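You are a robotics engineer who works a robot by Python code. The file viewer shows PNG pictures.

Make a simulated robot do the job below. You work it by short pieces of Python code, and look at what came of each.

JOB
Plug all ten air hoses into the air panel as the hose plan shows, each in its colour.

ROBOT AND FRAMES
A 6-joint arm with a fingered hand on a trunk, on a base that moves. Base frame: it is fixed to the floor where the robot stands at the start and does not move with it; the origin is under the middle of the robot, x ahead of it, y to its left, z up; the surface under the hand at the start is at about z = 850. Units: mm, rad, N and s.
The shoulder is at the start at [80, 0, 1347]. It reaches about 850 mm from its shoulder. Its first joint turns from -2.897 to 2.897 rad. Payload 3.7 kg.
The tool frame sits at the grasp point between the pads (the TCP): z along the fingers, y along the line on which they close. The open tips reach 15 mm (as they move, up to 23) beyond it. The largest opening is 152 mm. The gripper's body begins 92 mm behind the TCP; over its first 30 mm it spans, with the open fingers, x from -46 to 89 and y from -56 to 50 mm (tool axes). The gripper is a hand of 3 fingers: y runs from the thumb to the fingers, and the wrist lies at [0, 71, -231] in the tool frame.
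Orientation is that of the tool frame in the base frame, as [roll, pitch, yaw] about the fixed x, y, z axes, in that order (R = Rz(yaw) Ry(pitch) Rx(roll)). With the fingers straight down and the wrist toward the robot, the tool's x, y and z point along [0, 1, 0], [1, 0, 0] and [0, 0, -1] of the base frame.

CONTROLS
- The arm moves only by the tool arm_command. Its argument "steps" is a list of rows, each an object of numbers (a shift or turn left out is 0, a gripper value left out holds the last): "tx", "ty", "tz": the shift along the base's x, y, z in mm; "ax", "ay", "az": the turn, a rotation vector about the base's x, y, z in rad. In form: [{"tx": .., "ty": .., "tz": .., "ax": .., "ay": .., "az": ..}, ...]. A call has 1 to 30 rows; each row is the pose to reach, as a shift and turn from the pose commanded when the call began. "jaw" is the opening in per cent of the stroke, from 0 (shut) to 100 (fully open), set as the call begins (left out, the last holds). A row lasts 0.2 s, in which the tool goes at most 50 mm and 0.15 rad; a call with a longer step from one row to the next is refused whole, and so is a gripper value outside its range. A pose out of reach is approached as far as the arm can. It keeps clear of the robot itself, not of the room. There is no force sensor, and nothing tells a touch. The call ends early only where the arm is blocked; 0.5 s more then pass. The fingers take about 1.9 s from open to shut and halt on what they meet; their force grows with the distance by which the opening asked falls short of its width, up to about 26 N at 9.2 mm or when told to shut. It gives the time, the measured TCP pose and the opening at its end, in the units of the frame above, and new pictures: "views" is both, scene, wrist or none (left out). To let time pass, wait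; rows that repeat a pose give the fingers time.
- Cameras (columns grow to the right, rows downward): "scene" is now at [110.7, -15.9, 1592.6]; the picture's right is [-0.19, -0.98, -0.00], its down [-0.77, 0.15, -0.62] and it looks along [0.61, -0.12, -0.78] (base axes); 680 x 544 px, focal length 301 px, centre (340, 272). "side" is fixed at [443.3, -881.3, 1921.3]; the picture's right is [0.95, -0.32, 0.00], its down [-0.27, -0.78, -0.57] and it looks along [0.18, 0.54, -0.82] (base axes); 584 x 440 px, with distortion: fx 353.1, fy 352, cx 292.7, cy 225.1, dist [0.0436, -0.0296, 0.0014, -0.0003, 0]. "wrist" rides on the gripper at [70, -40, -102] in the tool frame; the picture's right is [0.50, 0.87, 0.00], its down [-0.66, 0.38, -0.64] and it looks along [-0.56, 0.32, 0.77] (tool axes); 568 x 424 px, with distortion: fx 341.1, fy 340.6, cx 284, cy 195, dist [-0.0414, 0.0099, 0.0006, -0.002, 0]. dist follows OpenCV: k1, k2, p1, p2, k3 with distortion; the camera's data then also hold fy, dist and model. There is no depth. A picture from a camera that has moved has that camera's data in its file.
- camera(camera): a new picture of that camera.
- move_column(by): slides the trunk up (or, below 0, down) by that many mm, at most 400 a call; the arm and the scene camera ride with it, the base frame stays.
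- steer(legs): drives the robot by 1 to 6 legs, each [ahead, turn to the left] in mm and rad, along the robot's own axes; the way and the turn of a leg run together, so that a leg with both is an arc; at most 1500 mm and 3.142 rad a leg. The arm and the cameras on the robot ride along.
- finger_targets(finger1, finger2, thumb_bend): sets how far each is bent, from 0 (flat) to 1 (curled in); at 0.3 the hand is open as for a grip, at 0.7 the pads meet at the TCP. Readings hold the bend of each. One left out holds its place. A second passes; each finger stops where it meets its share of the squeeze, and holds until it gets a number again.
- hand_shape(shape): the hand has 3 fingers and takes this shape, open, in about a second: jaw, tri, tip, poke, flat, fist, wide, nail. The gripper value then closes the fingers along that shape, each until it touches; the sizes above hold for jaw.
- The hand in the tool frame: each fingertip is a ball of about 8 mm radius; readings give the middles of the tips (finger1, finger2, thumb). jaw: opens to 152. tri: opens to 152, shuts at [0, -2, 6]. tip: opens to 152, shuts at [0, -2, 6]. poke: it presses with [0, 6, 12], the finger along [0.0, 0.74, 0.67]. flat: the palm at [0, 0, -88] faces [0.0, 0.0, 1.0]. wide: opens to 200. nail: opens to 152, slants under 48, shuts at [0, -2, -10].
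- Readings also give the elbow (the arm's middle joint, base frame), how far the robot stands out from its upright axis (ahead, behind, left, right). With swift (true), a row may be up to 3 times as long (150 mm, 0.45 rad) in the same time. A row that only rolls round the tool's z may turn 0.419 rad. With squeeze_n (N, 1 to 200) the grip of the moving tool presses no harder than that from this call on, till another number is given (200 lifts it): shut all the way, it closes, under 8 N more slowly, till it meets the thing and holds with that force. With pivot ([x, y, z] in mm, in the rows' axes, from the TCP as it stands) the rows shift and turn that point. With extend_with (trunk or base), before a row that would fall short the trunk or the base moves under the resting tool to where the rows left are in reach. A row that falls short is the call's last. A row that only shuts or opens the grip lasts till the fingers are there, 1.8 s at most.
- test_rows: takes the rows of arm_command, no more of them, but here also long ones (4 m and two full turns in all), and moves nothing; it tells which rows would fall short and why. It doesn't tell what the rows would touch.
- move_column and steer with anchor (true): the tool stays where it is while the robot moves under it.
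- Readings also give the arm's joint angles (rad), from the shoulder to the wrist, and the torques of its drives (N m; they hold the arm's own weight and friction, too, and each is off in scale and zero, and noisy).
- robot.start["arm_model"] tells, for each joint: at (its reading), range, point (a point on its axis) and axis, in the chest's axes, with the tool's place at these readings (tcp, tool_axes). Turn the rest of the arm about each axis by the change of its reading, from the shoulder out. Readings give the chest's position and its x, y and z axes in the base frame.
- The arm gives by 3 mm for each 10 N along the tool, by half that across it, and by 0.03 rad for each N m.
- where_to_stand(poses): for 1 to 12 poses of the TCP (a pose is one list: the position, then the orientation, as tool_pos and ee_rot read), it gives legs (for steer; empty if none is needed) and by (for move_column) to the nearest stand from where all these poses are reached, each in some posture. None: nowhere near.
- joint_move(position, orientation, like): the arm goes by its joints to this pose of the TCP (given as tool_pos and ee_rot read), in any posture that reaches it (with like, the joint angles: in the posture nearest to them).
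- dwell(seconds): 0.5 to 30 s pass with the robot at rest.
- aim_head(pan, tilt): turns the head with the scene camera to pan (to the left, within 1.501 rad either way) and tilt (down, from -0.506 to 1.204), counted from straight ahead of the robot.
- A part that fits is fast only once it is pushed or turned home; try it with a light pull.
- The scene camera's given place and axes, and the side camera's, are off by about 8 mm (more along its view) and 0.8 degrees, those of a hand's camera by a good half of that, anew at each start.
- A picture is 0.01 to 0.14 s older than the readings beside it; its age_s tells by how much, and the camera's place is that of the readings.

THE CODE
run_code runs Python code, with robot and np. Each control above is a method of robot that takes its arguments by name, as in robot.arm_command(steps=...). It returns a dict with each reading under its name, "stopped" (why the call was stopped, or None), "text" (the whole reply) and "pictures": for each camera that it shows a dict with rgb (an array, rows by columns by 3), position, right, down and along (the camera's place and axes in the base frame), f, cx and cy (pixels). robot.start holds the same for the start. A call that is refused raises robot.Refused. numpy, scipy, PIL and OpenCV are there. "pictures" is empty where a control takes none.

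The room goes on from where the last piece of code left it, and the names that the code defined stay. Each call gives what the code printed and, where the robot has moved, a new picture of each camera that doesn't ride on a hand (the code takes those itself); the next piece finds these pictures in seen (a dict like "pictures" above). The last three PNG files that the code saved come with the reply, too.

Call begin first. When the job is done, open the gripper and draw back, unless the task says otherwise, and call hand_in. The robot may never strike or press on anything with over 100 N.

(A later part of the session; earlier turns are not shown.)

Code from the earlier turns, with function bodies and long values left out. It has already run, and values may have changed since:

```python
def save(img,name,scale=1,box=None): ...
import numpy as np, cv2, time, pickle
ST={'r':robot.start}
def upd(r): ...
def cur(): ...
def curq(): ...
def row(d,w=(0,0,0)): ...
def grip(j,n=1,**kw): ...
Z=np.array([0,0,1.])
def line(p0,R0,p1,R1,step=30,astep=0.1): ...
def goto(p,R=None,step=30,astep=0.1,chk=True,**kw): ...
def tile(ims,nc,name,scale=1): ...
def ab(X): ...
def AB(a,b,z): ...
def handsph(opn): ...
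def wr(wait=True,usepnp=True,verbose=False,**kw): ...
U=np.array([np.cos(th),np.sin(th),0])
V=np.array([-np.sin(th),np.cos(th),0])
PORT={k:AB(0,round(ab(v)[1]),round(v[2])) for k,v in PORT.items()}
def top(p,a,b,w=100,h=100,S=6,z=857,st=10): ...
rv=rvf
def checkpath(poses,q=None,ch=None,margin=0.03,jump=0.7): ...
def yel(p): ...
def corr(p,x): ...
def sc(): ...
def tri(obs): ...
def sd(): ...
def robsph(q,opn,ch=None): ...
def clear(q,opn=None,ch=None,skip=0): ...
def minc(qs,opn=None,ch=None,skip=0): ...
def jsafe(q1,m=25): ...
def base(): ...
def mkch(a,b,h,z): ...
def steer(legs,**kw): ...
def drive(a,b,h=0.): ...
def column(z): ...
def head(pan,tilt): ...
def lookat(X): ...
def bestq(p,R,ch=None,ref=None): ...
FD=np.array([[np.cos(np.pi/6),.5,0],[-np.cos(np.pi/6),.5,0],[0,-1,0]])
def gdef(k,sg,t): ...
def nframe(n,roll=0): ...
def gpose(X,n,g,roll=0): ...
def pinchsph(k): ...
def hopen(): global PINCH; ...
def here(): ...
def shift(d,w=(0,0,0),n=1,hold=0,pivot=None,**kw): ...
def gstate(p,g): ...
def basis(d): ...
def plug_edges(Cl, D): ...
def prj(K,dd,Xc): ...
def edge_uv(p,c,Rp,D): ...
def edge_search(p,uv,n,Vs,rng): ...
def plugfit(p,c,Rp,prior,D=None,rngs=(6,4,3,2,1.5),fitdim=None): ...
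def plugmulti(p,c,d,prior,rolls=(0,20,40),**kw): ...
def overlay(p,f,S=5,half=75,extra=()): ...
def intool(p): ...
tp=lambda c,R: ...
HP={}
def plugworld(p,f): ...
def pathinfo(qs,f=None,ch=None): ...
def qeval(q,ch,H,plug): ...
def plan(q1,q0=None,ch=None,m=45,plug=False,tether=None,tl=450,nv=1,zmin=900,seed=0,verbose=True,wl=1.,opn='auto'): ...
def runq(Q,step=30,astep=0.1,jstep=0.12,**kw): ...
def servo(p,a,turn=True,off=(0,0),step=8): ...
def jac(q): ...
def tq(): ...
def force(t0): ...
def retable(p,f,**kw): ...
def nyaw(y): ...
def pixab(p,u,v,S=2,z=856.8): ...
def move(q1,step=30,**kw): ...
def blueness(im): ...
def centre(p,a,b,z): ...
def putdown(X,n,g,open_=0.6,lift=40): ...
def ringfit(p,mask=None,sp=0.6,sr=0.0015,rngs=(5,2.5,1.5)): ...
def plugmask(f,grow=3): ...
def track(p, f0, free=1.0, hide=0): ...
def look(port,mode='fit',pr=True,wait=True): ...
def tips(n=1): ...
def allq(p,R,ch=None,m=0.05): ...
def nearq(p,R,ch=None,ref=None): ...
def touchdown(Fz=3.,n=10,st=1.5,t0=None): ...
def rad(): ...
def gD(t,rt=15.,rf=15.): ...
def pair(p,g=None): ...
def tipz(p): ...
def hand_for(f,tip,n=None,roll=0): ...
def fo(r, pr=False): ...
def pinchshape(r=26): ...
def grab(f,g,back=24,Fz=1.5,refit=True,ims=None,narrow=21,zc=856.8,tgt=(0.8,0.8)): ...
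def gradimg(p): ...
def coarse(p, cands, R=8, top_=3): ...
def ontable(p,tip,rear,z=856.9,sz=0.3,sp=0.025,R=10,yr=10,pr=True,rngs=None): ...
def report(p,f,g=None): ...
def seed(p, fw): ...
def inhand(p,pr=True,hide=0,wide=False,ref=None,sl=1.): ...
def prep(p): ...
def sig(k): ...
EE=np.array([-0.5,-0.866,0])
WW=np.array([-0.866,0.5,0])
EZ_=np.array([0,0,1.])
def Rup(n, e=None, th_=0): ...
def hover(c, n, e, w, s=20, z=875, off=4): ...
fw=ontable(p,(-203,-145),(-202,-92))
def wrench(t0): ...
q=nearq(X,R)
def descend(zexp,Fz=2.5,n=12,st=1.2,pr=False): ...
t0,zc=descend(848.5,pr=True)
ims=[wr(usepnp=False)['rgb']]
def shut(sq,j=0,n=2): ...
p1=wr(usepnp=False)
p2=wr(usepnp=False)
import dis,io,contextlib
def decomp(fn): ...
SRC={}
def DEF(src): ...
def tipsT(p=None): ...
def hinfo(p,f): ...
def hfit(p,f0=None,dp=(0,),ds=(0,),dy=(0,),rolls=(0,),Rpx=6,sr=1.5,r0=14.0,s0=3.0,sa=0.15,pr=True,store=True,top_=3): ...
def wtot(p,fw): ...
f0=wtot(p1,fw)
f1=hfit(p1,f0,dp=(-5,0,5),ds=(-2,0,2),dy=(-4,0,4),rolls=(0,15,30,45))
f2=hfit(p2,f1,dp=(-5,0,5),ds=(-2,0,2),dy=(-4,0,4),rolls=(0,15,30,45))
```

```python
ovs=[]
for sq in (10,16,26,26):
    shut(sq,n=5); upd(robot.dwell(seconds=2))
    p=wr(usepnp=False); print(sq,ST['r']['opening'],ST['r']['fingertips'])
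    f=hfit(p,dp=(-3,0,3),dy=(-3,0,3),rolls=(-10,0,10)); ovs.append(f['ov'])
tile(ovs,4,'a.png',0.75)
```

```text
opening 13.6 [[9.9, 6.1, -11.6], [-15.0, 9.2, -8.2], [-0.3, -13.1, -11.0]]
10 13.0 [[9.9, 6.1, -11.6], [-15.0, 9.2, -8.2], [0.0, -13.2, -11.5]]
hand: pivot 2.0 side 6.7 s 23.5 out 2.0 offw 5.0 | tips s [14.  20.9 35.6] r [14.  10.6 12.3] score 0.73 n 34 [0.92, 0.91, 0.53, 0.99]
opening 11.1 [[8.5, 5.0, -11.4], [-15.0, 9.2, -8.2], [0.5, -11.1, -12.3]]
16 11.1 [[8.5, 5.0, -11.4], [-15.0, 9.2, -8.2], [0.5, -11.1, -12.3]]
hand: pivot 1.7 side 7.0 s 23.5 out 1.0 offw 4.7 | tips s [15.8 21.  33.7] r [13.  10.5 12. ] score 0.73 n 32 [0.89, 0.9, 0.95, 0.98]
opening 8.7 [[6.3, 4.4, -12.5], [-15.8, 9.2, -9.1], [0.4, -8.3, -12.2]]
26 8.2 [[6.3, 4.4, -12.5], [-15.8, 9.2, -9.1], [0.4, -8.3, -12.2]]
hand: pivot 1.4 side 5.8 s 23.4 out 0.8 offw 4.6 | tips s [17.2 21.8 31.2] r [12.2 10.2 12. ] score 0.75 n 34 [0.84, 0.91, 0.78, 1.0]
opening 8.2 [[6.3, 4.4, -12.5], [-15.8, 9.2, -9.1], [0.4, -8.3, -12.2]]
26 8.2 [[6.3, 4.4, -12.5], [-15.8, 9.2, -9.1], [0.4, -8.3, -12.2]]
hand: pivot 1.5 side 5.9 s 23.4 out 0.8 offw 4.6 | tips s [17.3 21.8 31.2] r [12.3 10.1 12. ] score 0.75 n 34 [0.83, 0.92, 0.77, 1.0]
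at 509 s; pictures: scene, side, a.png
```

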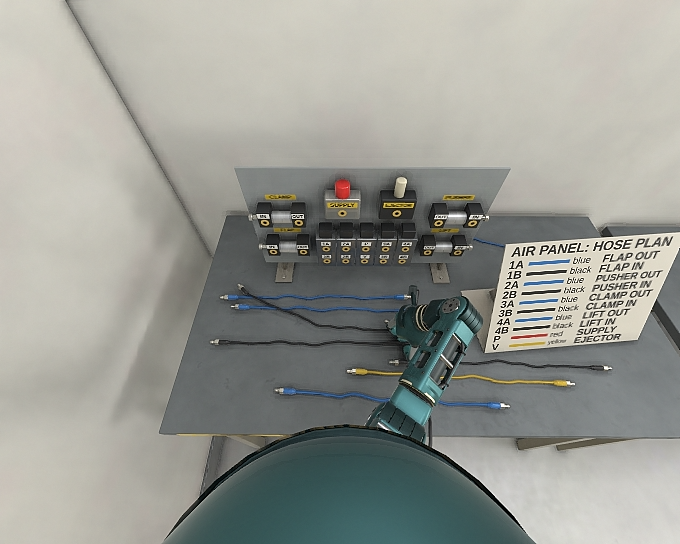

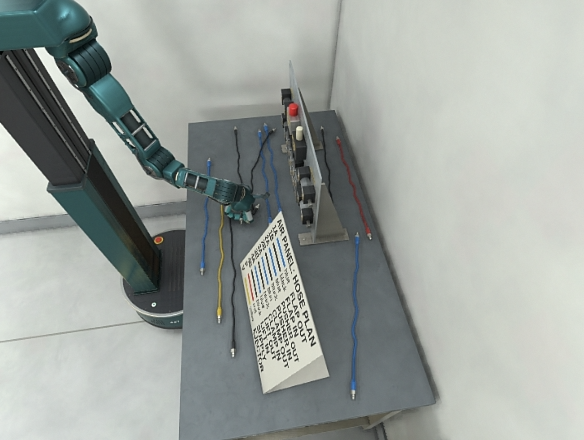

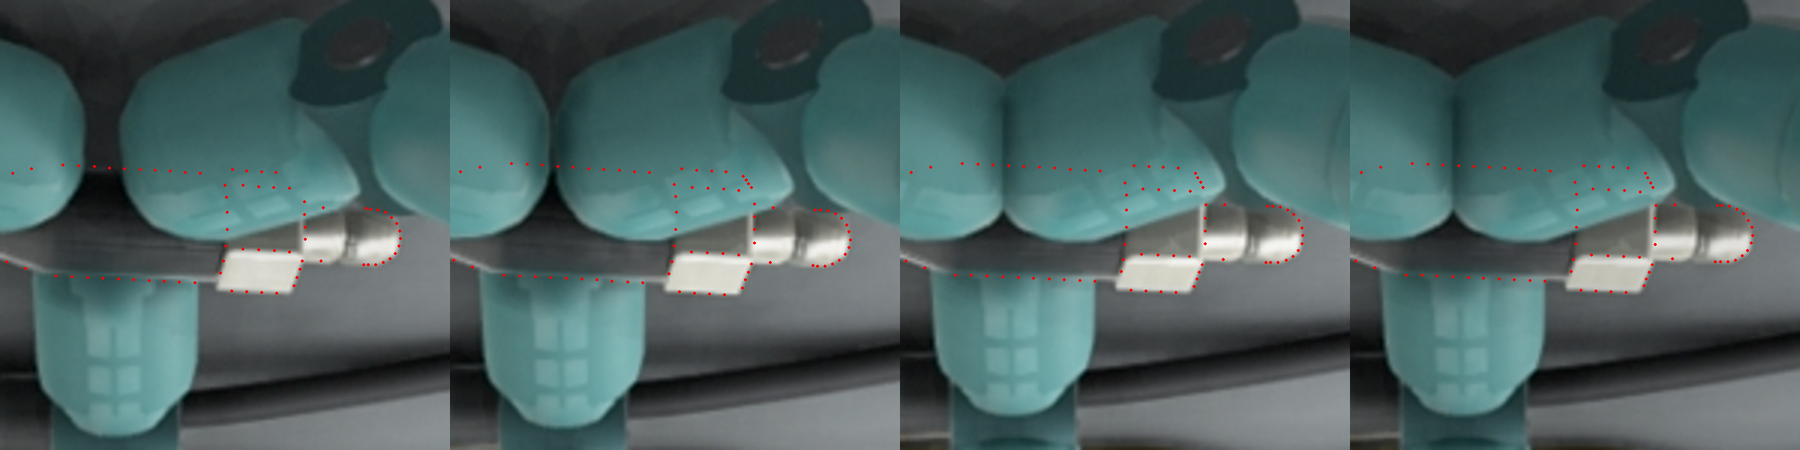

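```python
shut(5,n=2)
shift((0,0,-5),n=2,hold=1)
grip(20); shift((0,0,35),n=4)
GAP=np.array([-0.866,-0.5,0])
def Rins(roll):
    # tool z along U; roll=0: finger1 up; positive = clockwise seen from behind
    A=np.c_[FD[0],np.cross(EZ_,FD[0]),EZ_]; B=np.c_[Z,np.cross(U,Z),U]
    return rv(U*roll)@B@A.T
print(FD)
print('lean poses')
for az in (120,150,180,210):
    print(az,[[np.round(q,2).tolist() for q in allq(AB(-150,0,880),Rup(nyaw(np.radians(az)),GAP,np.radians(t)))] for t in (0,35,65)])
print('insertion')
for k in ('1B','4B','P','FI','LI','CI','PI','SU'):
    print(k,[[np.round(q,2).tolist() for q in allq(PORT[k]-12*U,Rins(np.radians(r)))] for r in (-60,0,60)])
```

```text
opening 8.3 [[7.5, 4.0, -12.6], [-16.5, 9.1, -7.4], [-0.1, -9.1, -11.5]]
[[ 0.866  0.5    0.   ]
 [-0.866  0.5    0.   ]
 [ 0.    -1.     0.   ]]
lean poses
120 [[[0.33, 0.27, 1.55, 0.68, -1.63, 1.88]], [[0.01, 0.0, 1.81, 0.14, -1.21, 1.9]], [[-0.29, -0.09, 1.61, -0.63, -0.8, 2.31], [-0.29, -0.09, 1.61, 2.51, 0.8, -0.83]]]
150 [[[0.32, 0.38, 1.38, 0.71, -1.91, 1.45]], [[0.22, -0.03, 1.84, 0.5, -1.44, 1.2]], [[0.08, -0.26, 1.76, 0.43, -0.67, 0.92], [0.08, -0.26, 1.76, -2.71, 0.67, -2.23]]]
180 [[], [[0.39, 0.07, 1.73, 0.64, -1.8, 0.63]], [[0.53, -0.16, 1.67, 0.9, -1.33, 0.02]]]
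210 [[], [], [[0.68, 0.13, 1.35, 0.85, -1.83, -0.42]]]
insertion
1B [[[-0.14, 0.05, 1.52, -0.17, -0.71, 0.22]], [[0.06, 0.06, 1.36, 1.23, -0.69, -0.24], [0.06, 0.06, 1.36, -1.91, 0.69, 2.9]], [[0.06, 0.18, 0.92, 2.38, -1.04, -0.45]]]
4B [[[0.49, 0.16, 1.37, 0.52, -0.8, -0.71], [0.49, 0.16, 1.37, -2.62, 0.8, 2.43]], [[0.64, 0.31, 1.02, 1.31, -1.2, -0.55]], []]
P [[[0.2, 0.05, 1.72, 0.18, -0.91, -0.24]], [[0.38, 0.1, 1.52, 1.16, -1.05, -0.16]], [[0.38, 0.15, 1.18, 2.07, -1.14, -0.03]]]
FI [[[-0.53, 0.18, 1.5, -0.51, -0.95, 0.68]], [[-0.37, 0.11, 1.46, 0.63, -0.41, 0.49], [-0.37, 0.11, 1.46, -2.52, 0.41, -2.65]], [[-0.37, 0.18, 1.09, 2.76, -0.68, -0.77], [-0.37, 0.18, 1.09, -0.38, 0.68, 2.37]]]
LI [[[0.78, 0.43, 1.13, 0.7, -0.98, -1.0]], [], []]
CI [[[-0.53, 0.24, 1.84, -0.42, -1.31, 0.48]], [[-0.37, 0.13, 1.85, 0.34, -0.78, 0.83], [-0.37, 0.13, 1.85, -2.81, 0.78, -2.31]], [[-0.37, 0.1, 1.62, 2.24, -0.3, -0.19]]]
PI [[[0.78, 0.45, 1.51, 0.59, -1.31, -0.74]], [[0.88, 0.58, 1.15, 1.24, -1.55, -0.24]], [[0.88, 0.61, 0.81, 1.91, -1.55, 0.25]]]
SU [[[-0.0, 0.15, 2.11, -0.01, -1.38, 0.01]], [[0.19, 0.11, 2.0, 0.85, -1.17, 0.41]], [[0.19, 0.06, 1.79, 1.76, -0.78, 0.49], [0.19, 0.06, 1.79, -1.38, 0.78, -2.66]]]
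at 513 s; pictures: scene, side
```

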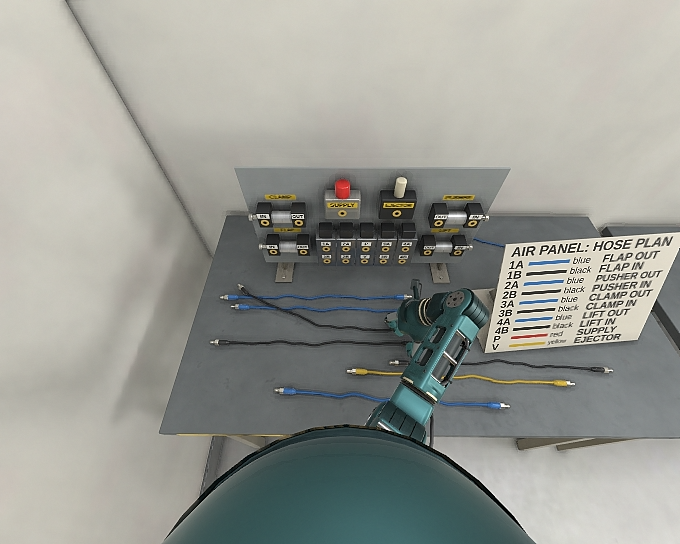

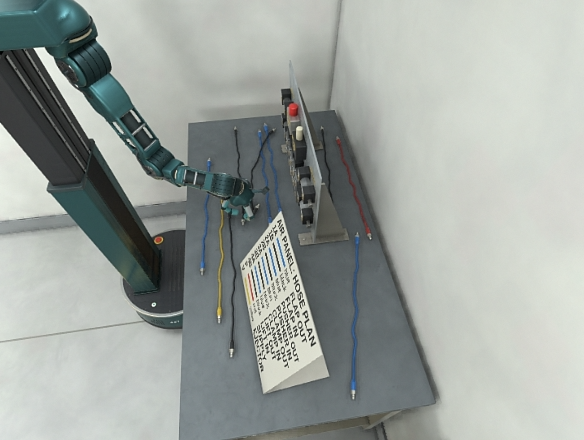

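```python
HP['e']=EE; HP['w']=WW
grip(24)
X,R=hover(AB(-241,-72,857),nyaw(np.radians(90)),EE,WW,z=905,off=5.5)
goto(X,R,step=20)
p=wr()
save(top(p,-240,-90,160,130,6),'a.png',1); save(p['rgb'],'b.png',1.5)
```

```text
at 515 s; pictures: scene, side, a.png, b.png
```

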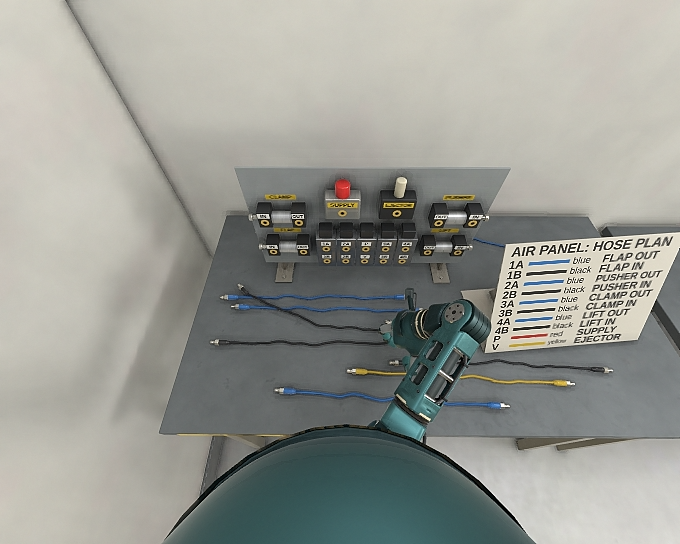

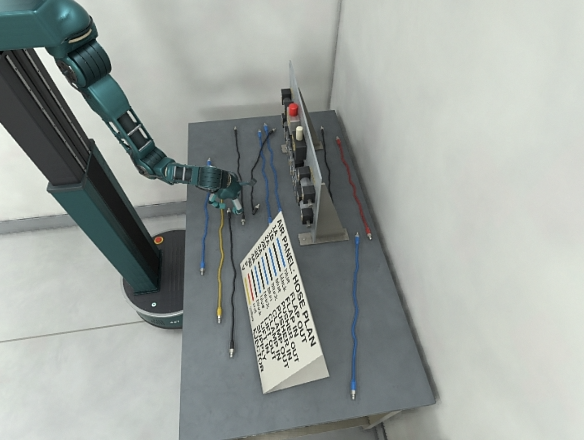

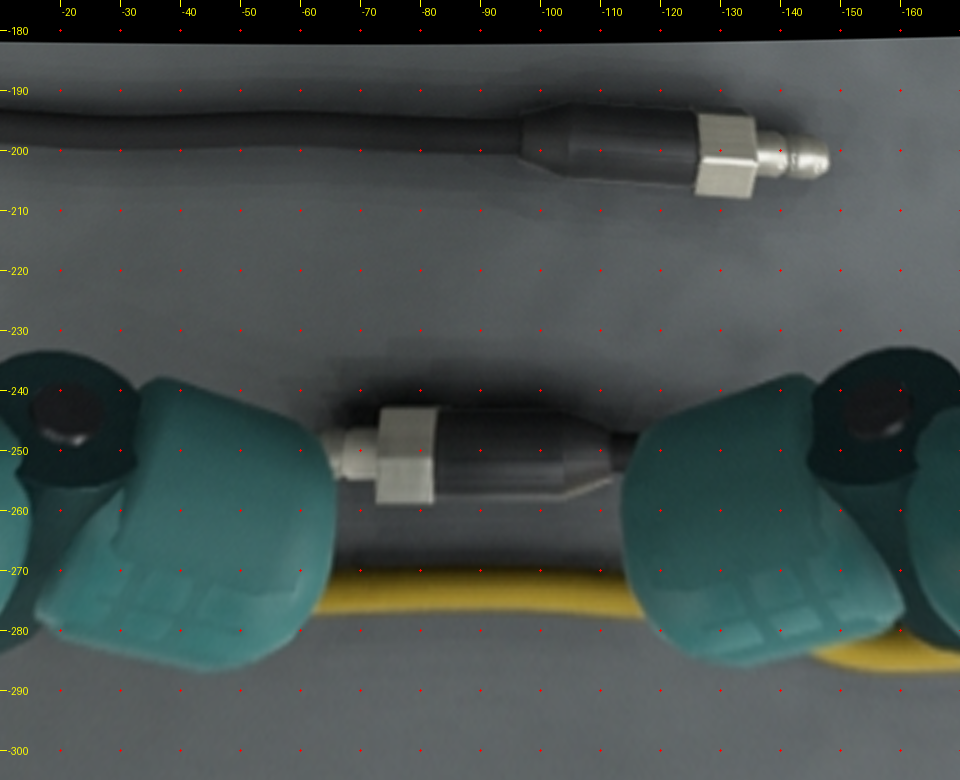

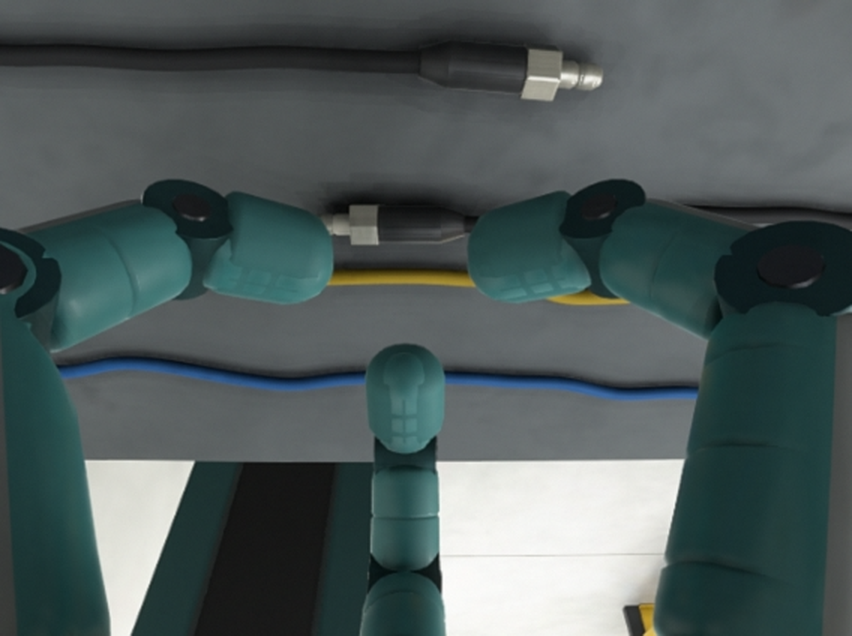

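```python
for ba,bb,zz in ((-640,200,1402),(-640,260,1402),(-640,260,1450)):
    ch=mkch(ba,bb,0,zz)
    print(ba,bb,zz)
    print(' pick',[np.round(q,2).tolist() for q in allq(AB(-200,385,849),Rup(V),ch)],' pick right',[np.round(q,2).tolist() for q in allq(AB(-200,-115,849),Rup(-V),ch)])
    for az in (120,140):
        print(' piv',az,[[np.round(q,2).tolist() for q in allq(AB(-150,300,880),Rup(nyaw(np.radians(az)),GAP,np.radians(t)),ch)] for t in (0,35,65)])
    print(' FI',[[np.round(q,2).tolist() for q in allq(PORT['FI']-12*U,Rins(np.radians(r)),ch)] for r in (-60,0)])
```

```text
-640 200 1402
 pick [[-0.36, 0.14, 1.6, 0.45, -1.2, 2.41]]  pick right [[0.57, 0.56, 0.94, -0.7, -1.49, -1.56]]
 piv 120 [[[-0.1, 0.24, 1.59, 0.56, -1.4, 2.22]], [[-0.48, 0.14, 1.65, -0.16, -1.18, 2.4]], [[-0.74, 0.18, 1.28, -0.87, -1.06, 2.76]]]
 piv 140 [[[-0.08, 0.3, 1.49, 0.67, -1.58, 1.9]], [[-0.39, 0.05, 1.75, 0.11, -1.19, 1.94]], [[-0.67, -0.03, 1.54, -0.65, -0.81, 2.35], [-0.67, -0.03, 1.54, 2.49, 0.81, -0.79]]]
 FI [[[-0.14, 0.06, 1.65, -0.14, -0.85, 0.19]], [[0.05, 0.06, 1.52, 1.07, -0.75, -0.03]]]
-640 260 1402
 pick [[-0.19, 0.09, 1.66, 0.53, -1.29, 2.26]]  pick right [[0.67, 0.76, 0.56, -0.72, -1.29, -1.52]]
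 piv 120 [[[0.06, 0.23, 1.59, 0.61, -1.48, 2.09]], [[-0.31, 0.07, 1.73, -0.06, -1.18, 2.22]], [[-0.6, 0.06, 1.43, -0.8, -0.98, 2.62]]]
 piv 140 [[[0.07, 0.3, 1.49, 0.7, -1.68, 1.79]], [[-0.2, -0.0, 1.81, 0.22, -1.23, 1.75]], [[-0.49, -0.13, 1.64, -0.49, -0.71, 2.12], [-0.49, -0.13, 1.64, 2.65, 0.71, -1.02]]]
 FI [[[0.05, 0.06, 1.66, 0.05, -0.84, -0.06]], [[0.24, 0.09, 1.48, 1.15, -0.91, -0.15]]]
-640 260 1450
 pick [[-0.19, 0.1, 1.47, 0.56, -1.14, 2.16]]  pick right []
 piv 120 [[[0.06, 0.23, 1.42, 0.63, -1.34, 1.99]], [[-0.31, 0.07, 1.55, -0.07, -1.0, 2.24]], [[-0.6, 0.11, 1.18, -0.92, -0.85, 2.82], [-0.6, 0.11, 1.18, 2.22, 0.85, -0.32]]]
 piv 140 [[[0.07, 0.3, 1.31, 0.69, -1.54, 1.67]], [[-0.2, -0.0, 1.63, 0.24, -1.05, 1.7]], [[-0.49, -0.09, 1.41, -0.63, -0.55, 2.29], [-0.49, -0.09, 1.41, 2.51, 0.55, -0.85]]]
 FI [[[0.05, 0.07, 1.46, 0.06, -0.66, -0.08]], [[0.24, 0.12, 1.25, 1.31, -0.84, -0.39], [0.24, 0.12, 1.25, -1.84, 0.84, 2.75]]]
at 515 s; pictures: none, as the robot has not moved
```

```python
decomp(drive); print('===');decomp(steer); print('==='); decomp(base); print('==='); decomp(move); print('==='); decomp(hopen); print('===');decomp(handsph); print('==='); decomp(clear)
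print(base())
```

```text
base c0 =>('a0', 'b0') =>('h0', '_') np .hypot a a0 - b b0 - c2 =>dd L0 =>legs
dd 8 bool(>) ?
np .arctan2 b b0 - a a0 - c2 =>an
abs wrap an c1 c1 np .pi 2 / 0.001 + bool(>) ? wrap an np .pi + c1 =>('an', 'dd') neg =>dd
abs wrap an h0 - c1 c1 0.01 bool(>) ? legs .append 0 wrap an h0 - c1 L2 c1
legs .append dd 0 L2 c1 an =>h0
abs wrap h h0 - c1 c1 0.01 bool(>) ? legs .append 0 wrap h h0 - c1 L2 c1
legs ? steer legs c1
print 'base' np .array base c0 c1 c2 ret
===
upd robot .steer () 'legs' legs a b L0 =>('a', 'b') float a c1 float b c1 L2 =>b =>a kw c1 c1 =>r
bad r c1 ? Halt c0
r ret
=>b =>a
===
chest c0 =>('cp', 'cR') ab cp c1 =>('A', 'A') 0 [] A 1 [] wrap np .arctan2 cR (1, 0) [] cR (0, 0) [] c2 th - c1 A 2 [] L4 ret
===
range 3 c1 =>att
curq c0 4 [] q1 4 [] * 0 bool(<) ? abs curq c0 4 [] c1 0.2 bool(<) ? 'nv' kw ? 2 kw 'nv' []=
plan q1 L1 kw c1 =>('ok', 'Q')
ok ? kw .get 'nv' 1 c2 3 bool(<) ? kw .get 'nv' 1 c2 1 + kw 'nv' []= plan q1 L1 kw c1 =>('ok', 'Q')
ok ? Halt c0
runq Q step ('step',) c2 ret
ret
Halt ?
ST 'r' [] .get 'stopped' c1 ? abs curq c0 4 [] c1 0.25 bool(>) ? att 2 bool(==) ?
curq c0 =>qq 0.22 np .sign q1 4 [] c1 * qq 4 []= wfk qq c1 0 [] wfk curq c0 c1 0 [] - =>dz
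minc qq L1 hopen c0 c2 0 [] 12 bool(<) ?
jgo qq c1

===
ST 'r' [] =>r np .array r 'fingertips' [] c1 =>T np .array range 3 c1 i L0 =>('i', 'T') i [] FD i [] @ =>i c1 =>rad
r 'shape' [] 'fingers' bool(==) ? rad .min c0 -10 bool(<) ? rad .max c0 36 bool(<) ?
pinchsph int rad .argmin c0 c1 c1 =>PINCH ret
rad .max c0 7 - 0.51 / ret
=>i
===
7 opn 0.51 * + =>rt L0 =>S
FD =>e
38 opn 0.27 * + =>('rp', 'rt') 11 1 opn 100 / - * + =>rd
rt 6 9 L3 rd -8 10 L3 rd rp + 2 / -24 10 L3 rp -40 11 L3 rp 37 + 2 / -64 11 L3 (37, -88, 12) L6 =>pts
S pts r z rr L0 =>('r', 'z') =>rr np .r_ e r * 0 0 z L3 + rr L2 [] =>rr =>z =>r += =>S
S L0 (0, 0, -115, 48) L0 (0, 20, -155, 42) L0 (70, -40, -108, 20) L0 (50, -30, -135, 15) L4 += =>S
np .array S float c2 ret
=>rr =>z =>r
===
robsph q opn ch c3 =>('P', 'r') ab P c1 =>A
OBST .items c0 k v =>('k', 'v') k boxd A L1 v c6 c0 r - skip None .min c0 =>o =>k =>v
_ct .query A c1 0 [] r - skip None .min c0 2 - o 'card' []= o ret
=>v =>k
(np.float64(-632.4240189104546), np.float64(58.60929921087175), np.float64(0.007891490848980887), np.float64(1401.0))
at 515 s; pictures: none, as the robot has not moved
```

```python
DEF('''
def sidestep(a,b,hm=0.5):
    a0,b0,h0,_=base(); db=b-b0
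    if abs(db)<8 or abs(db)<abs(a-a0)*np.tan(hm):
        drive(a,b,0); return
    am=(a0+a)/2-abs(db)/2/np.tan(hm); bm=b0+np.sign(db)*(a0-am)*np.tan(hm)
    drive(am,bm,np.arctan2(b-bm,a-am)); drive(a,b,0)
''')
X,R=cur(); goto(AB(-270,20,980),R,step=25)
sidestep(-636,180)
X,R=hover(AB(-200,405,857),V,EE,WW,z=905,off=5.5)
q=nearq(X,R); print(q,curq())
goto(X+40*Z,R,step=30); goto(X,R)
p=wr()
save(top(p,-200,385,160,130,6),'a.png',1)
```

```text
unreachable at 2 of 6 [ 0.589  0.122  1.943  0.782 -1.98   1.867]
Traceback (most recent call last):
  File "code96", line 9, in <module>
    X,R=cur(); goto(AB(-270,20,980),R,step=25)
               ~~~~^^^^^^^^^^^^^^^^^^^^^^^^^^^
Halt
at 515 s; pictures: none, as the robot has not moved
```

```python
column(1470)
R=Rup(V,None,np.radians(15))
goto(AB(-260,20,975),R,step=25)
sidestep(-636,180)
X,R=hover(AB(-200,405,857),V,EE,WW,z=905,off=5.5)
goto(X+68*Z,R,step=30); column(1402); goto(X,R)
p=wr()
save(top(p,-200,385,160,130,6),'a.png',1)
```

```text
base [-747.372  123.387    0.495 1470.6  ]
base [-635.037  178.592   -0.001 1471.5  ]
at 532 s; pictures: scene, side, a.png
```

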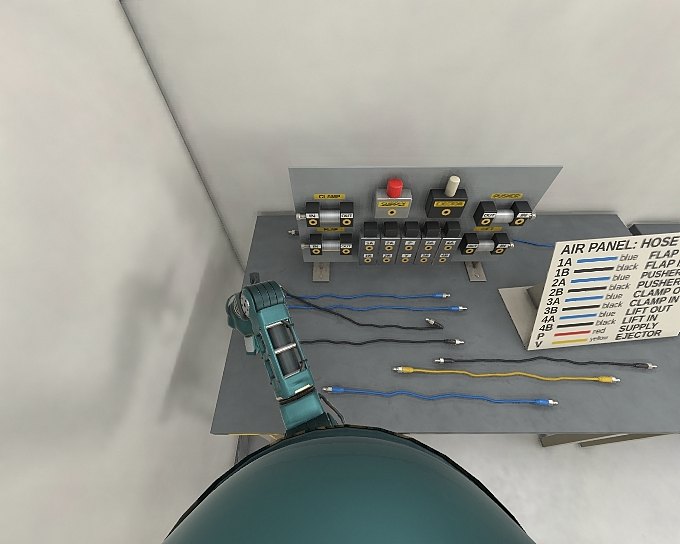

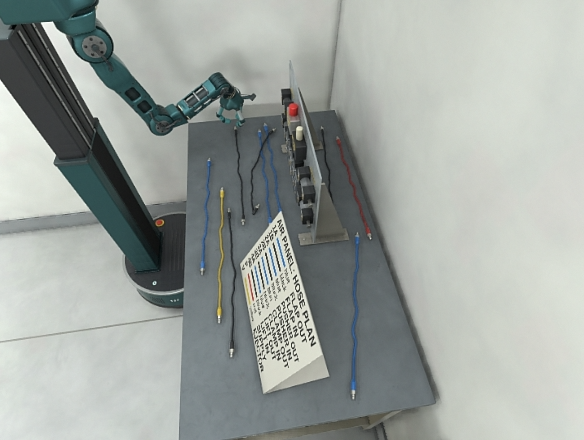

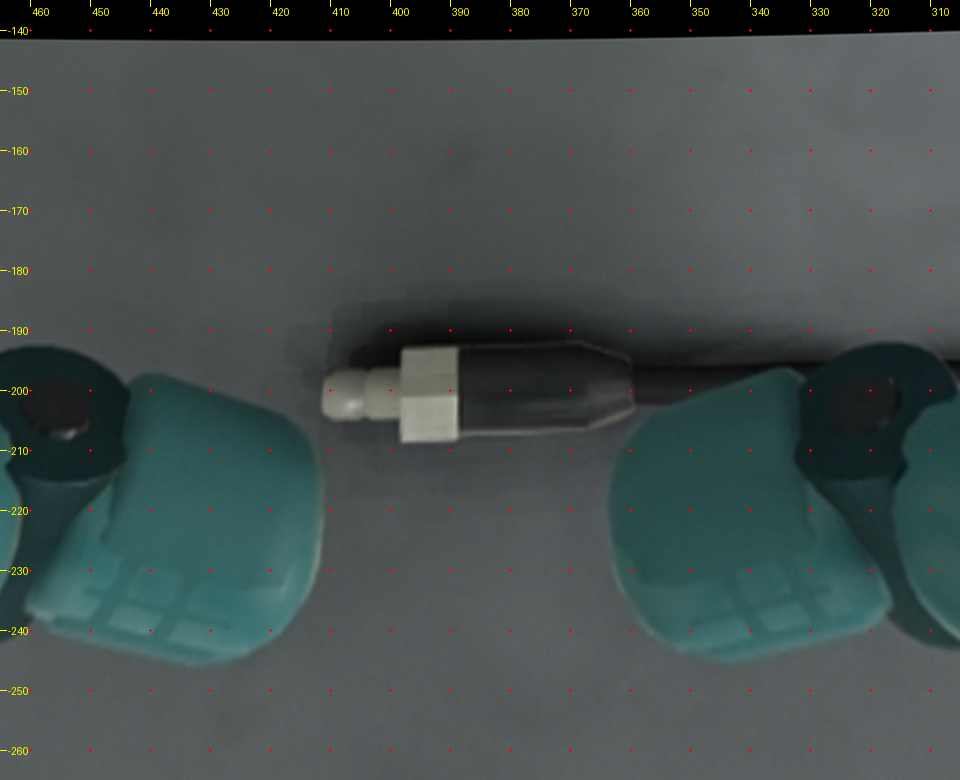

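```python
DEF('''
def npick(fw,s=21,e=EE,w=WW,zt=848.5,sq=(5,12),off=5.0):
    HP['e']=e; HP['w']=w
    n=nyaw(fw['yaw']); X,R=hover(fw['c'],n,e,w,s=s,z=872,off=off)
    goto(X,R,step=15)
    t0,zc=descend(zt)
    if zc>zt+0.5:
        grip(18); upd(robot.dwell(seconds=0.5))
        for i in range(5):
            F=force(t0)
            if F[2]<-3.5 or zc<zt-1: break
            shift((0,0,-1.3),hold=1); zc-=1.3
        print('second touch',zc,np.round(F,1))
    shut(sq[0],n=4)
    p1=wr(usepnp=False); f0=wtot(p1,fw)
    shift((0,0,8),n=2,hold=1)
    for s_ in sq[1:]: shut(s_,n=4)
    p=wr(usepnp=False)
    f=hfit(p,f0,dp=(-4,0,4),ds=(-2,0,2),dy=(-8,-4,0,4,8),rolls=(0,15,30,45),r0=12)
    return p,f
''')
fw=ontable(p,(-201,411.5),(-199,360))
p,f=npick(fw,sq=(5,12,26))
tile([fw['ov'],f['ov']],2,'a.png',1); save(p['rgb'],'b.png',1.5)
```

```text
table plug c [-200.6  397.6  856.7] yaw 92.5 pitch -0.4 score 0.82 n 70 [0.88, 0.91, 0.72, 0.8]
touch at cmd z 844.9 [ 0.6  0.9 -5.3]
opening 20.0 [[13.1, 8.2, -10.1], [-14.4, 8.2, -11.3], [-0.6, -17.7, -11.3]]
opening 13.0 [[11.1, 5.6, -10.2], [-14.8, 8.9, -10.0], [0.2, -12.2, -11.7]]
opening 7.7 [[8.4, 5.0, -11.9], [-16.1, 8.6, -9.3], [-0.1, -8.3, -12.9]]
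hand: pivot 3.8 side 8.3 s 24.1 out 1.0 offw 3.6 | tips s [32.9 21.2 18.1] r [10.8 11.4 12. ] score 0.51 n 27 [0.95, 0.59, 1.0, 0.1]
at 543 s; pictures: scene, side, a.png, b.png
```

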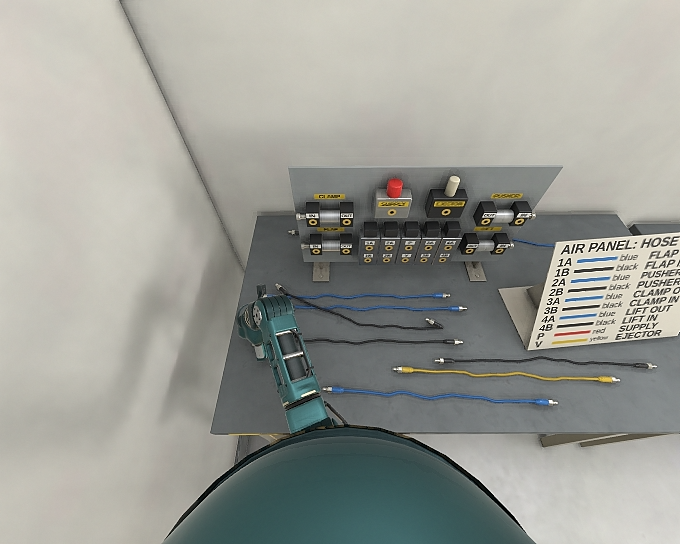

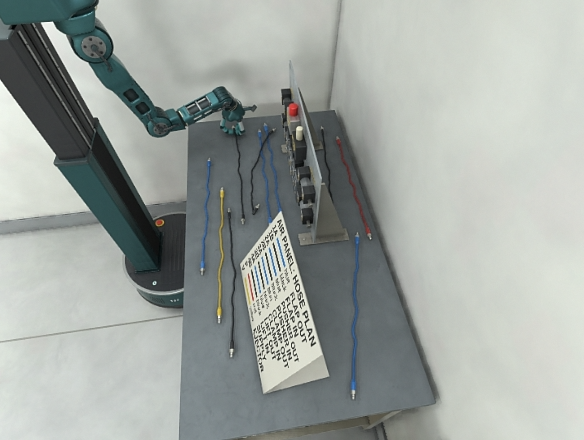

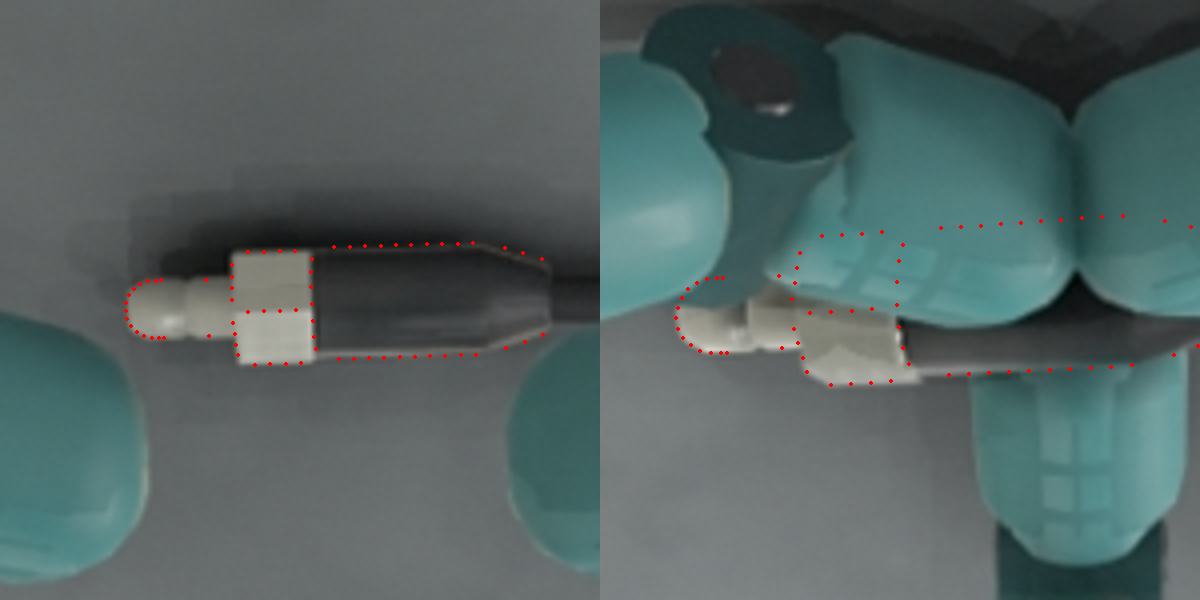

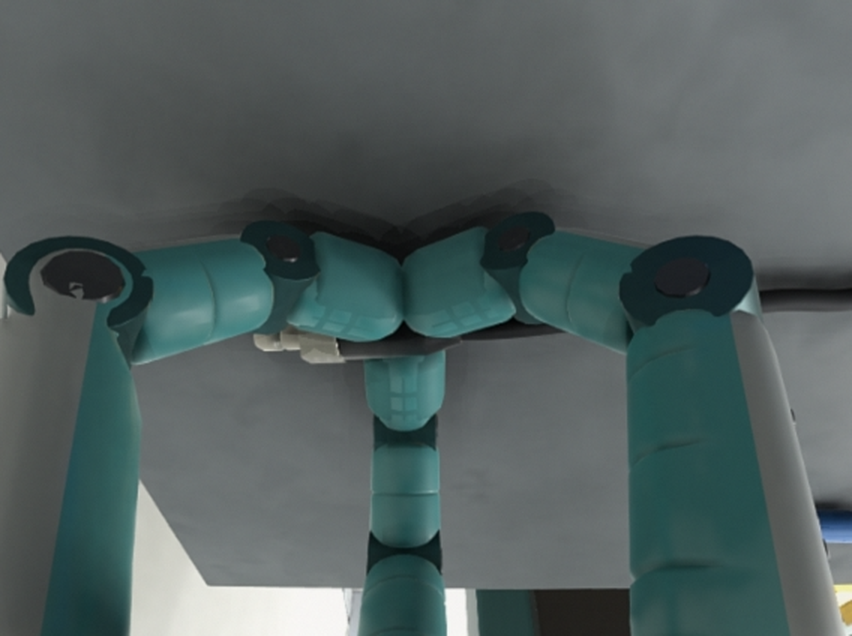

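```python
DEF('''
def tipT(f): return f['c']+f['d']*(DIM['Ln']-3.5)
def gripT(f,p=None):
    m=tipsT(p).mean(0); return f['c']+((m-f['c'])@f['d'])*f['d']
''')
f=HP['f']
shift((0,0,45),n=4)
R=Rup(nyaw(np.radians(145)),GAP,np.radians(63))
Tw=AB(-240,310,885); X=Tw-R@tipT(f)
p0,R0=cur()
ok,qs=checkpath(line(p0,R0,X,R,20,0.08)); print(ok,qs[-1],minc(qs,hopen()))
print('plug incl',np.degrees(np.arcsin(-(R@f['d'])[2])))
goto(X,R,step=15,astep=0.08)
goto(X-22*Z,R,step=8)
upd(robot.dwell(seconds=0.5)); t0=tq()
for i in range(12):
    shift((0,0,-1.3),hold=1); F=force(t0); pp,RR=cur()
    print(round((pp+RR@tipT(f))[2],1),np.round(F,1))
    if F[2]<-2.5: break
p=wr(usepnp=False); f=hfit(p,dp=(-4,0,4),dy=(-4,0,4),r0=11.5)
save(f['ov'],'a.png',1); save(p['rgb'],'b.png',1.5)
```

```text
True [-0.882 -0.228  1.881 -0.624 -0.996  2.361] (np.float64(34.95072527739035), 'table')
plug incl 58.86672845317864
860.3 [ 1.3  0.2 -0.8]
860.2 [ 0.7  0.3 -0.3]
857.6 [-2.7  0.4  1.7]
857.7 [ 1.6  0.1 -0.9]
855.1 [-0.7  0.3  0.4]
853.6 [ 1.4 -0.  -0.8]
853.0 [ 1.9  0.1 -1.7]
852.7 [ 1.8  0.3 -3.6]
hand: pivot 0.8 side 6.4 s 25.0 out 0.8 offw 3.9 | tips s [33.1 22.8 19.1] r [11.2 11.2 12. ] score 0.46 n 25 [0.7, 0.78, 0.58, 0.96]
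at 554 s; pictures: scene, side, a.png, b.png
```

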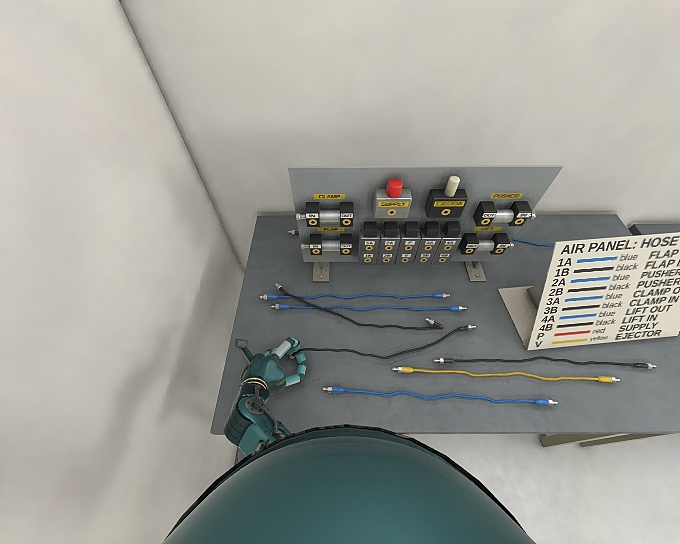

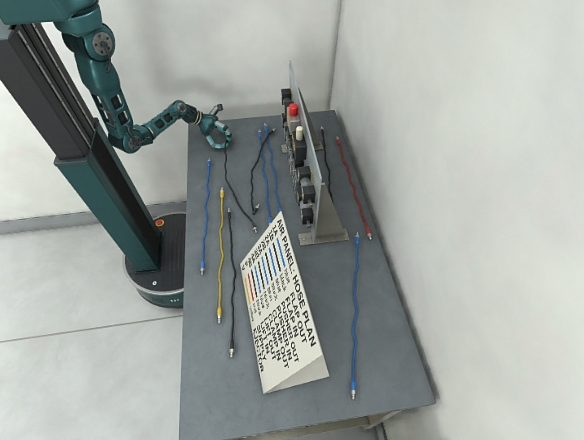

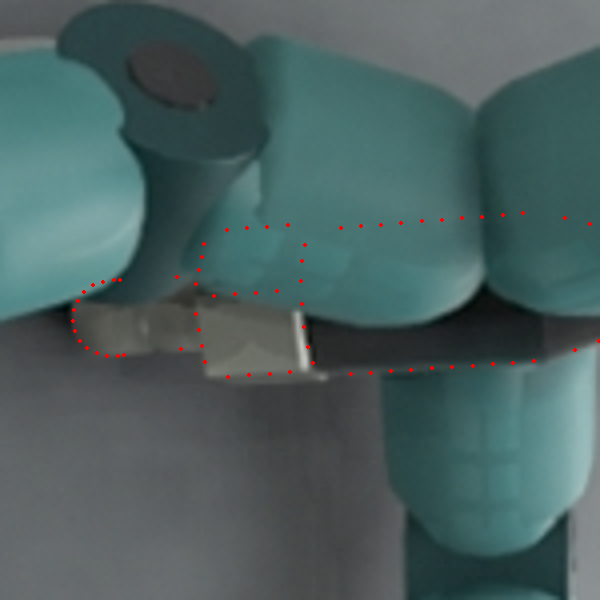

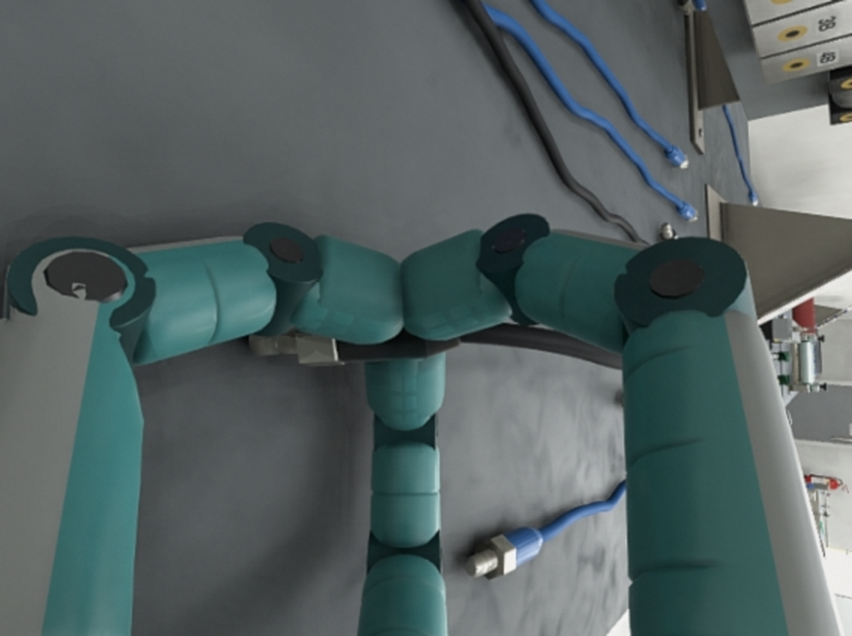

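```python
shut(8,n=3)
dr=nyaw(np.radians(145)); ovs=[]
for i in range(4):
    shift(3*dr+np.array([0,0,0.3]),n=2,hold=1); F=force(t0)
    p=wr(usepnp=False); print(np.round(F,1),'drag %.1f'%(F[0]*np.cos(np.radians(145))+F[1]*np.sin(np.radians(145))))
    f=hfit(p,dp=(-3,0,4,8,12),dy=(-4,0,4),r0=11.5); print('  tip',ab(p['tp']+p['tR']@tipT(f)).round(1))
    ovs.append(p['rgb'][120:300,130:380])
tile(ovs,2,'a.png',3)
```

```text
opening 6.4 [[6.9, 4.1, -11.7], [-16.8, 10.3, -6.5], [0.4, -7.7, -11.5]]
[ 0.1 -0.  -2.1] drag -0.1
hand: pivot 0.0 side 5.2 s 25.4 out 0.8 offw 3.8 | tips s [33.5 23.9 18.8] r [11.5 12.1 12.3] score 0.43 n 25 [0.61, 0.64, 0.69, 0.99]
  tip [-241.6  312.3  852.2]
[ 1.5 -0.1 -2.1] drag -1.3
hand: pivot 0.2 side 5.7 s 24.6 out 1.5 offw 3.7 | tips s [33.5 22.8 17.5] r [11.3 11.6 12.2] score 0.44 n 25 [0.65, 0.7, 0.66, 1.0]
  tip [-243.9  314.8  852.7]
[ 0.4 -0.1 -0.8] drag -0.4
hand: pivot 0.2 side 5.5 s 24.7 out 1.6 offw 3.8 | tips s [33.5 23.  17.5] r [11.4 11.6 12.3] score 0.47 n 25 [0.71, 0.73, 0.69, 0.99]
  tip [-245.4  317.1  852.8]
[ 0.2 -0.  -0.8] drag -0.1
hand: pivot 0.4 side 5.5 s 24.6 out 1.5 offw 3.7 | tips s [33.5 22.9 17.5] r [11.3 11.7 12.2] score 0.47 n 25 [0.72, 0.73, 0.68, 0.99]
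  tip [-247.9  318.3  852.1]
at 561 s; pictures: scene, side, a.png
```

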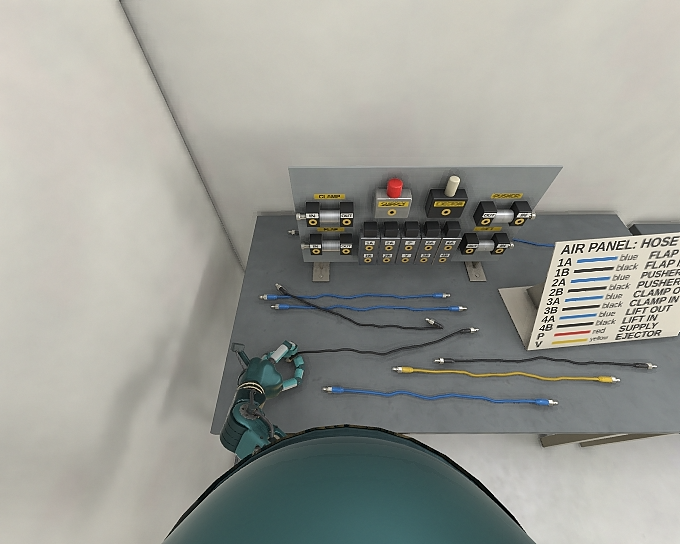

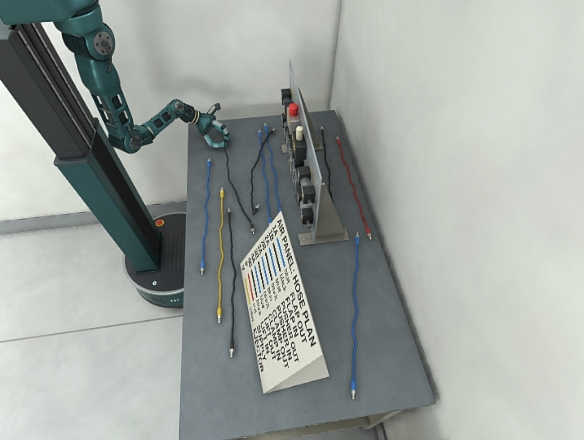

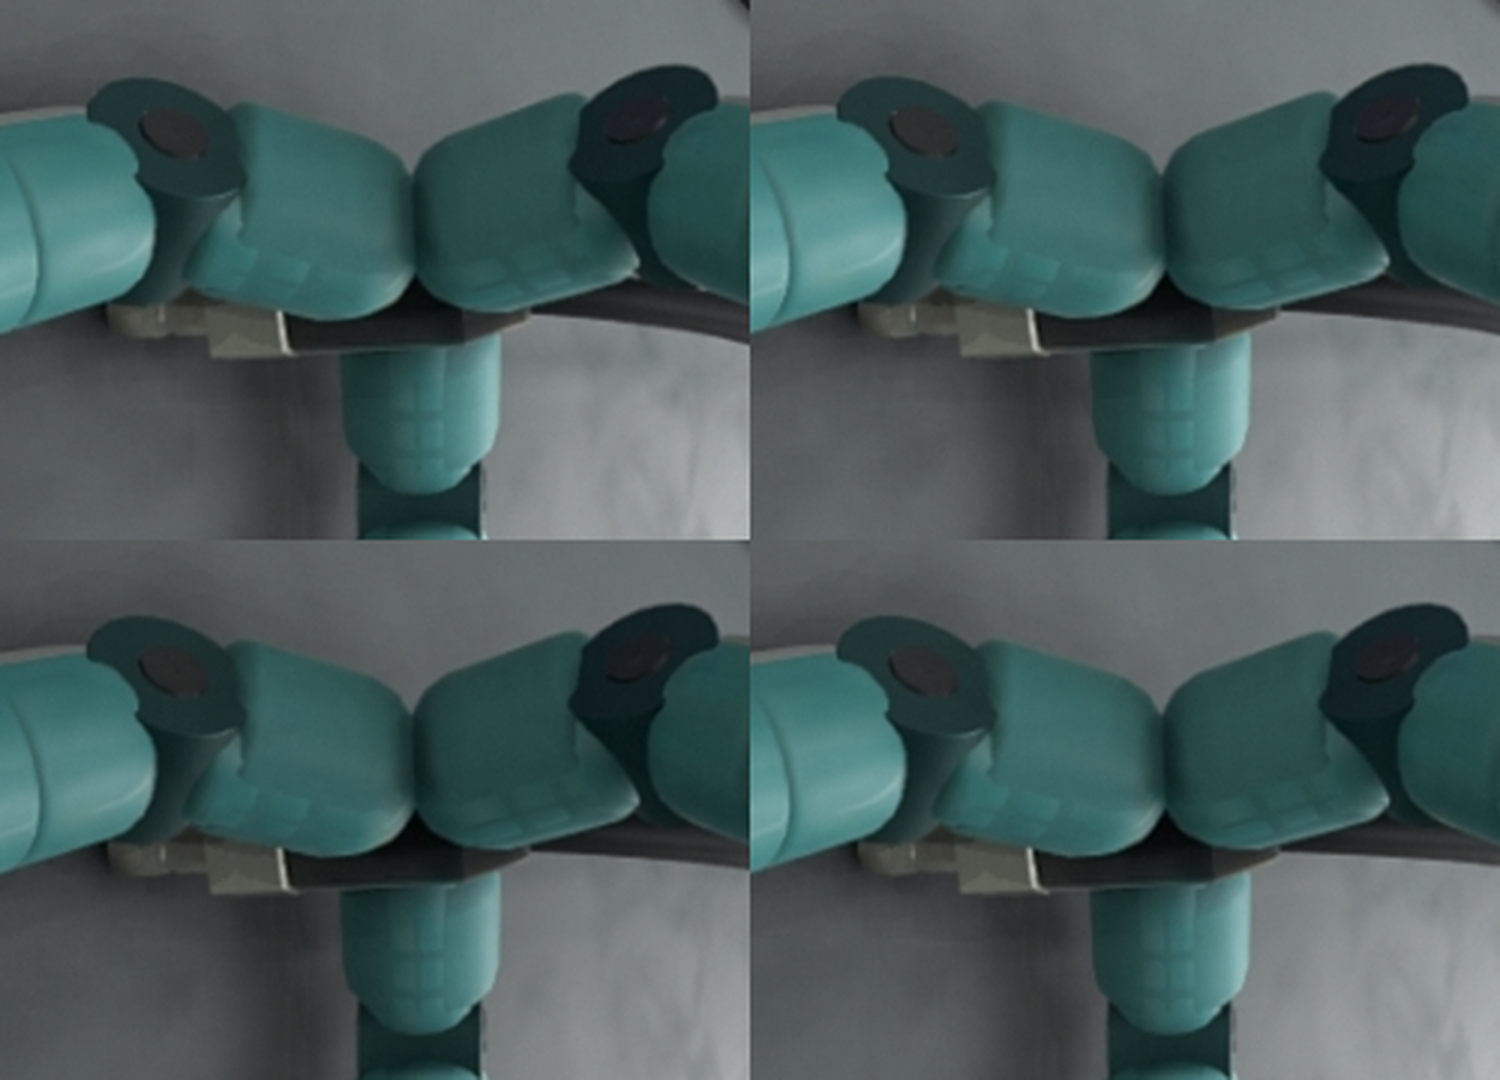

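```python
f=HP['f']; shift((0,0,6),n=1)
pp,RR=cur(); Tw=pp+RR@tipT(f)
R=Rup(nyaw(np.radians(145)),GAP,np.radians(72)); Tw=AB(-232,305,860); X=Tw-R@tipT(f)
print(clear(nearq(X,R),hopen())['table'])
goto(X,R,step=8,astep=0.05)
shift(2*dr,hold=1); upd(robot.dwell(seconds=0.5)); t0=tq()
ovs=[]
for i in range(12):
    shift(1.5*dr+np.array([0,0,-1.3]),hold=1); F=force(t0); pp,RR=cur()
    print(round((pp+RR@tipT(f))[2],1),np.round(F,1),'drag %.1f'%(F[0]*np.cos(np.radians(145))+F[1]*np.sin(np.radians(145))))
    if F[2]<-4: break
for i in range(4):
    shift(3*dr,n=2,hold=1); F=force(t0)
    p=wr(usepnp=False); print(np.round(F,1),'drag %.1f'%(F[0]*np.cos(np.radians(145))+F[1]*np.sin(np.radians(145))))
    f=hfit(p,dp=(-3,0,4,8,12),ds=(-2,0),dy=(-4,0,4),r0=11.5); print('  tip',ab(p['tp']+p['tR']@tipT(f)).round(1))
    ovs.append(p['rgb'][120:300,130:380])
tile(ovs,2,'a.png',3)
```

```text
20.453559850368265
857.7 [-1.6  0.3  0.7] drag 1.4
858.4 [ 1.   0.  -0.5] drag -0.9
856.2 [-2.5  0.3  1.3] drag 2.2
855.7 [-1.3  0.1  0.7] drag 1.1
853.6 [ 2.4 -0.4 -1.1] drag -2.2
852.3 [-1.5  0.4  0.3] drag 1.5
852.5 [-1.5  1.  -2.1] drag 1.8
852.5 [-4.7  2.3 -2.9] drag 5.2
853.6 [-3.1  3.  -5.4] drag 4.3
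[-4.7  3.3 -5.1] drag 5.7
hand: pivot 2.6 side -1.4 s 23.4 out 2.2 offw 3.4 | tips s [30.  23.7 16.5] r [11.9 12.5 12.2] score 0.30 n 14 [0.31, 0.8, 0.99, 1.0]
  tip [-241.4  314.4  853.7]
[-3.5  1.9 -3.5] drag 4.0
hand: pivot 2.7 side -2.2 s 23.2 out 2.1 offw 3.4 | tips s [29.7 23.6 16.2] r [12.  12.5 12.1] score 0.32 n 15 [0.6, 0.76, 0.98, 0.98]
  tip [-244.5  316.7  853.4]
[-1.4  1.9 -5.4] drag 2.2
hand: pivot 3.8 side -2.8 s 23.2 out 2.0 offw 3.4 | tips s [29.7 23.7 16.2] r [12.  12.5 12. ] score 0.30 n 14 [0.63, 0.8, 0.99, 1.0]
  tip [-245.2  317.8  853.4]
[-6.   2.6 -3.3] drag 6.4
hand: pivot 4.9 side -3.7 s 23.1 out 1.7 offw 3.4 | tips s [29.4 23.8 16. ] r [12.1 12.5 11.9] score 0.28 n 12 [0.69, 0.92, 0.98, 1.0]
  tip [-247.5  320.2  853.6]
at 575 s; pictures: scene, side, a.png
```

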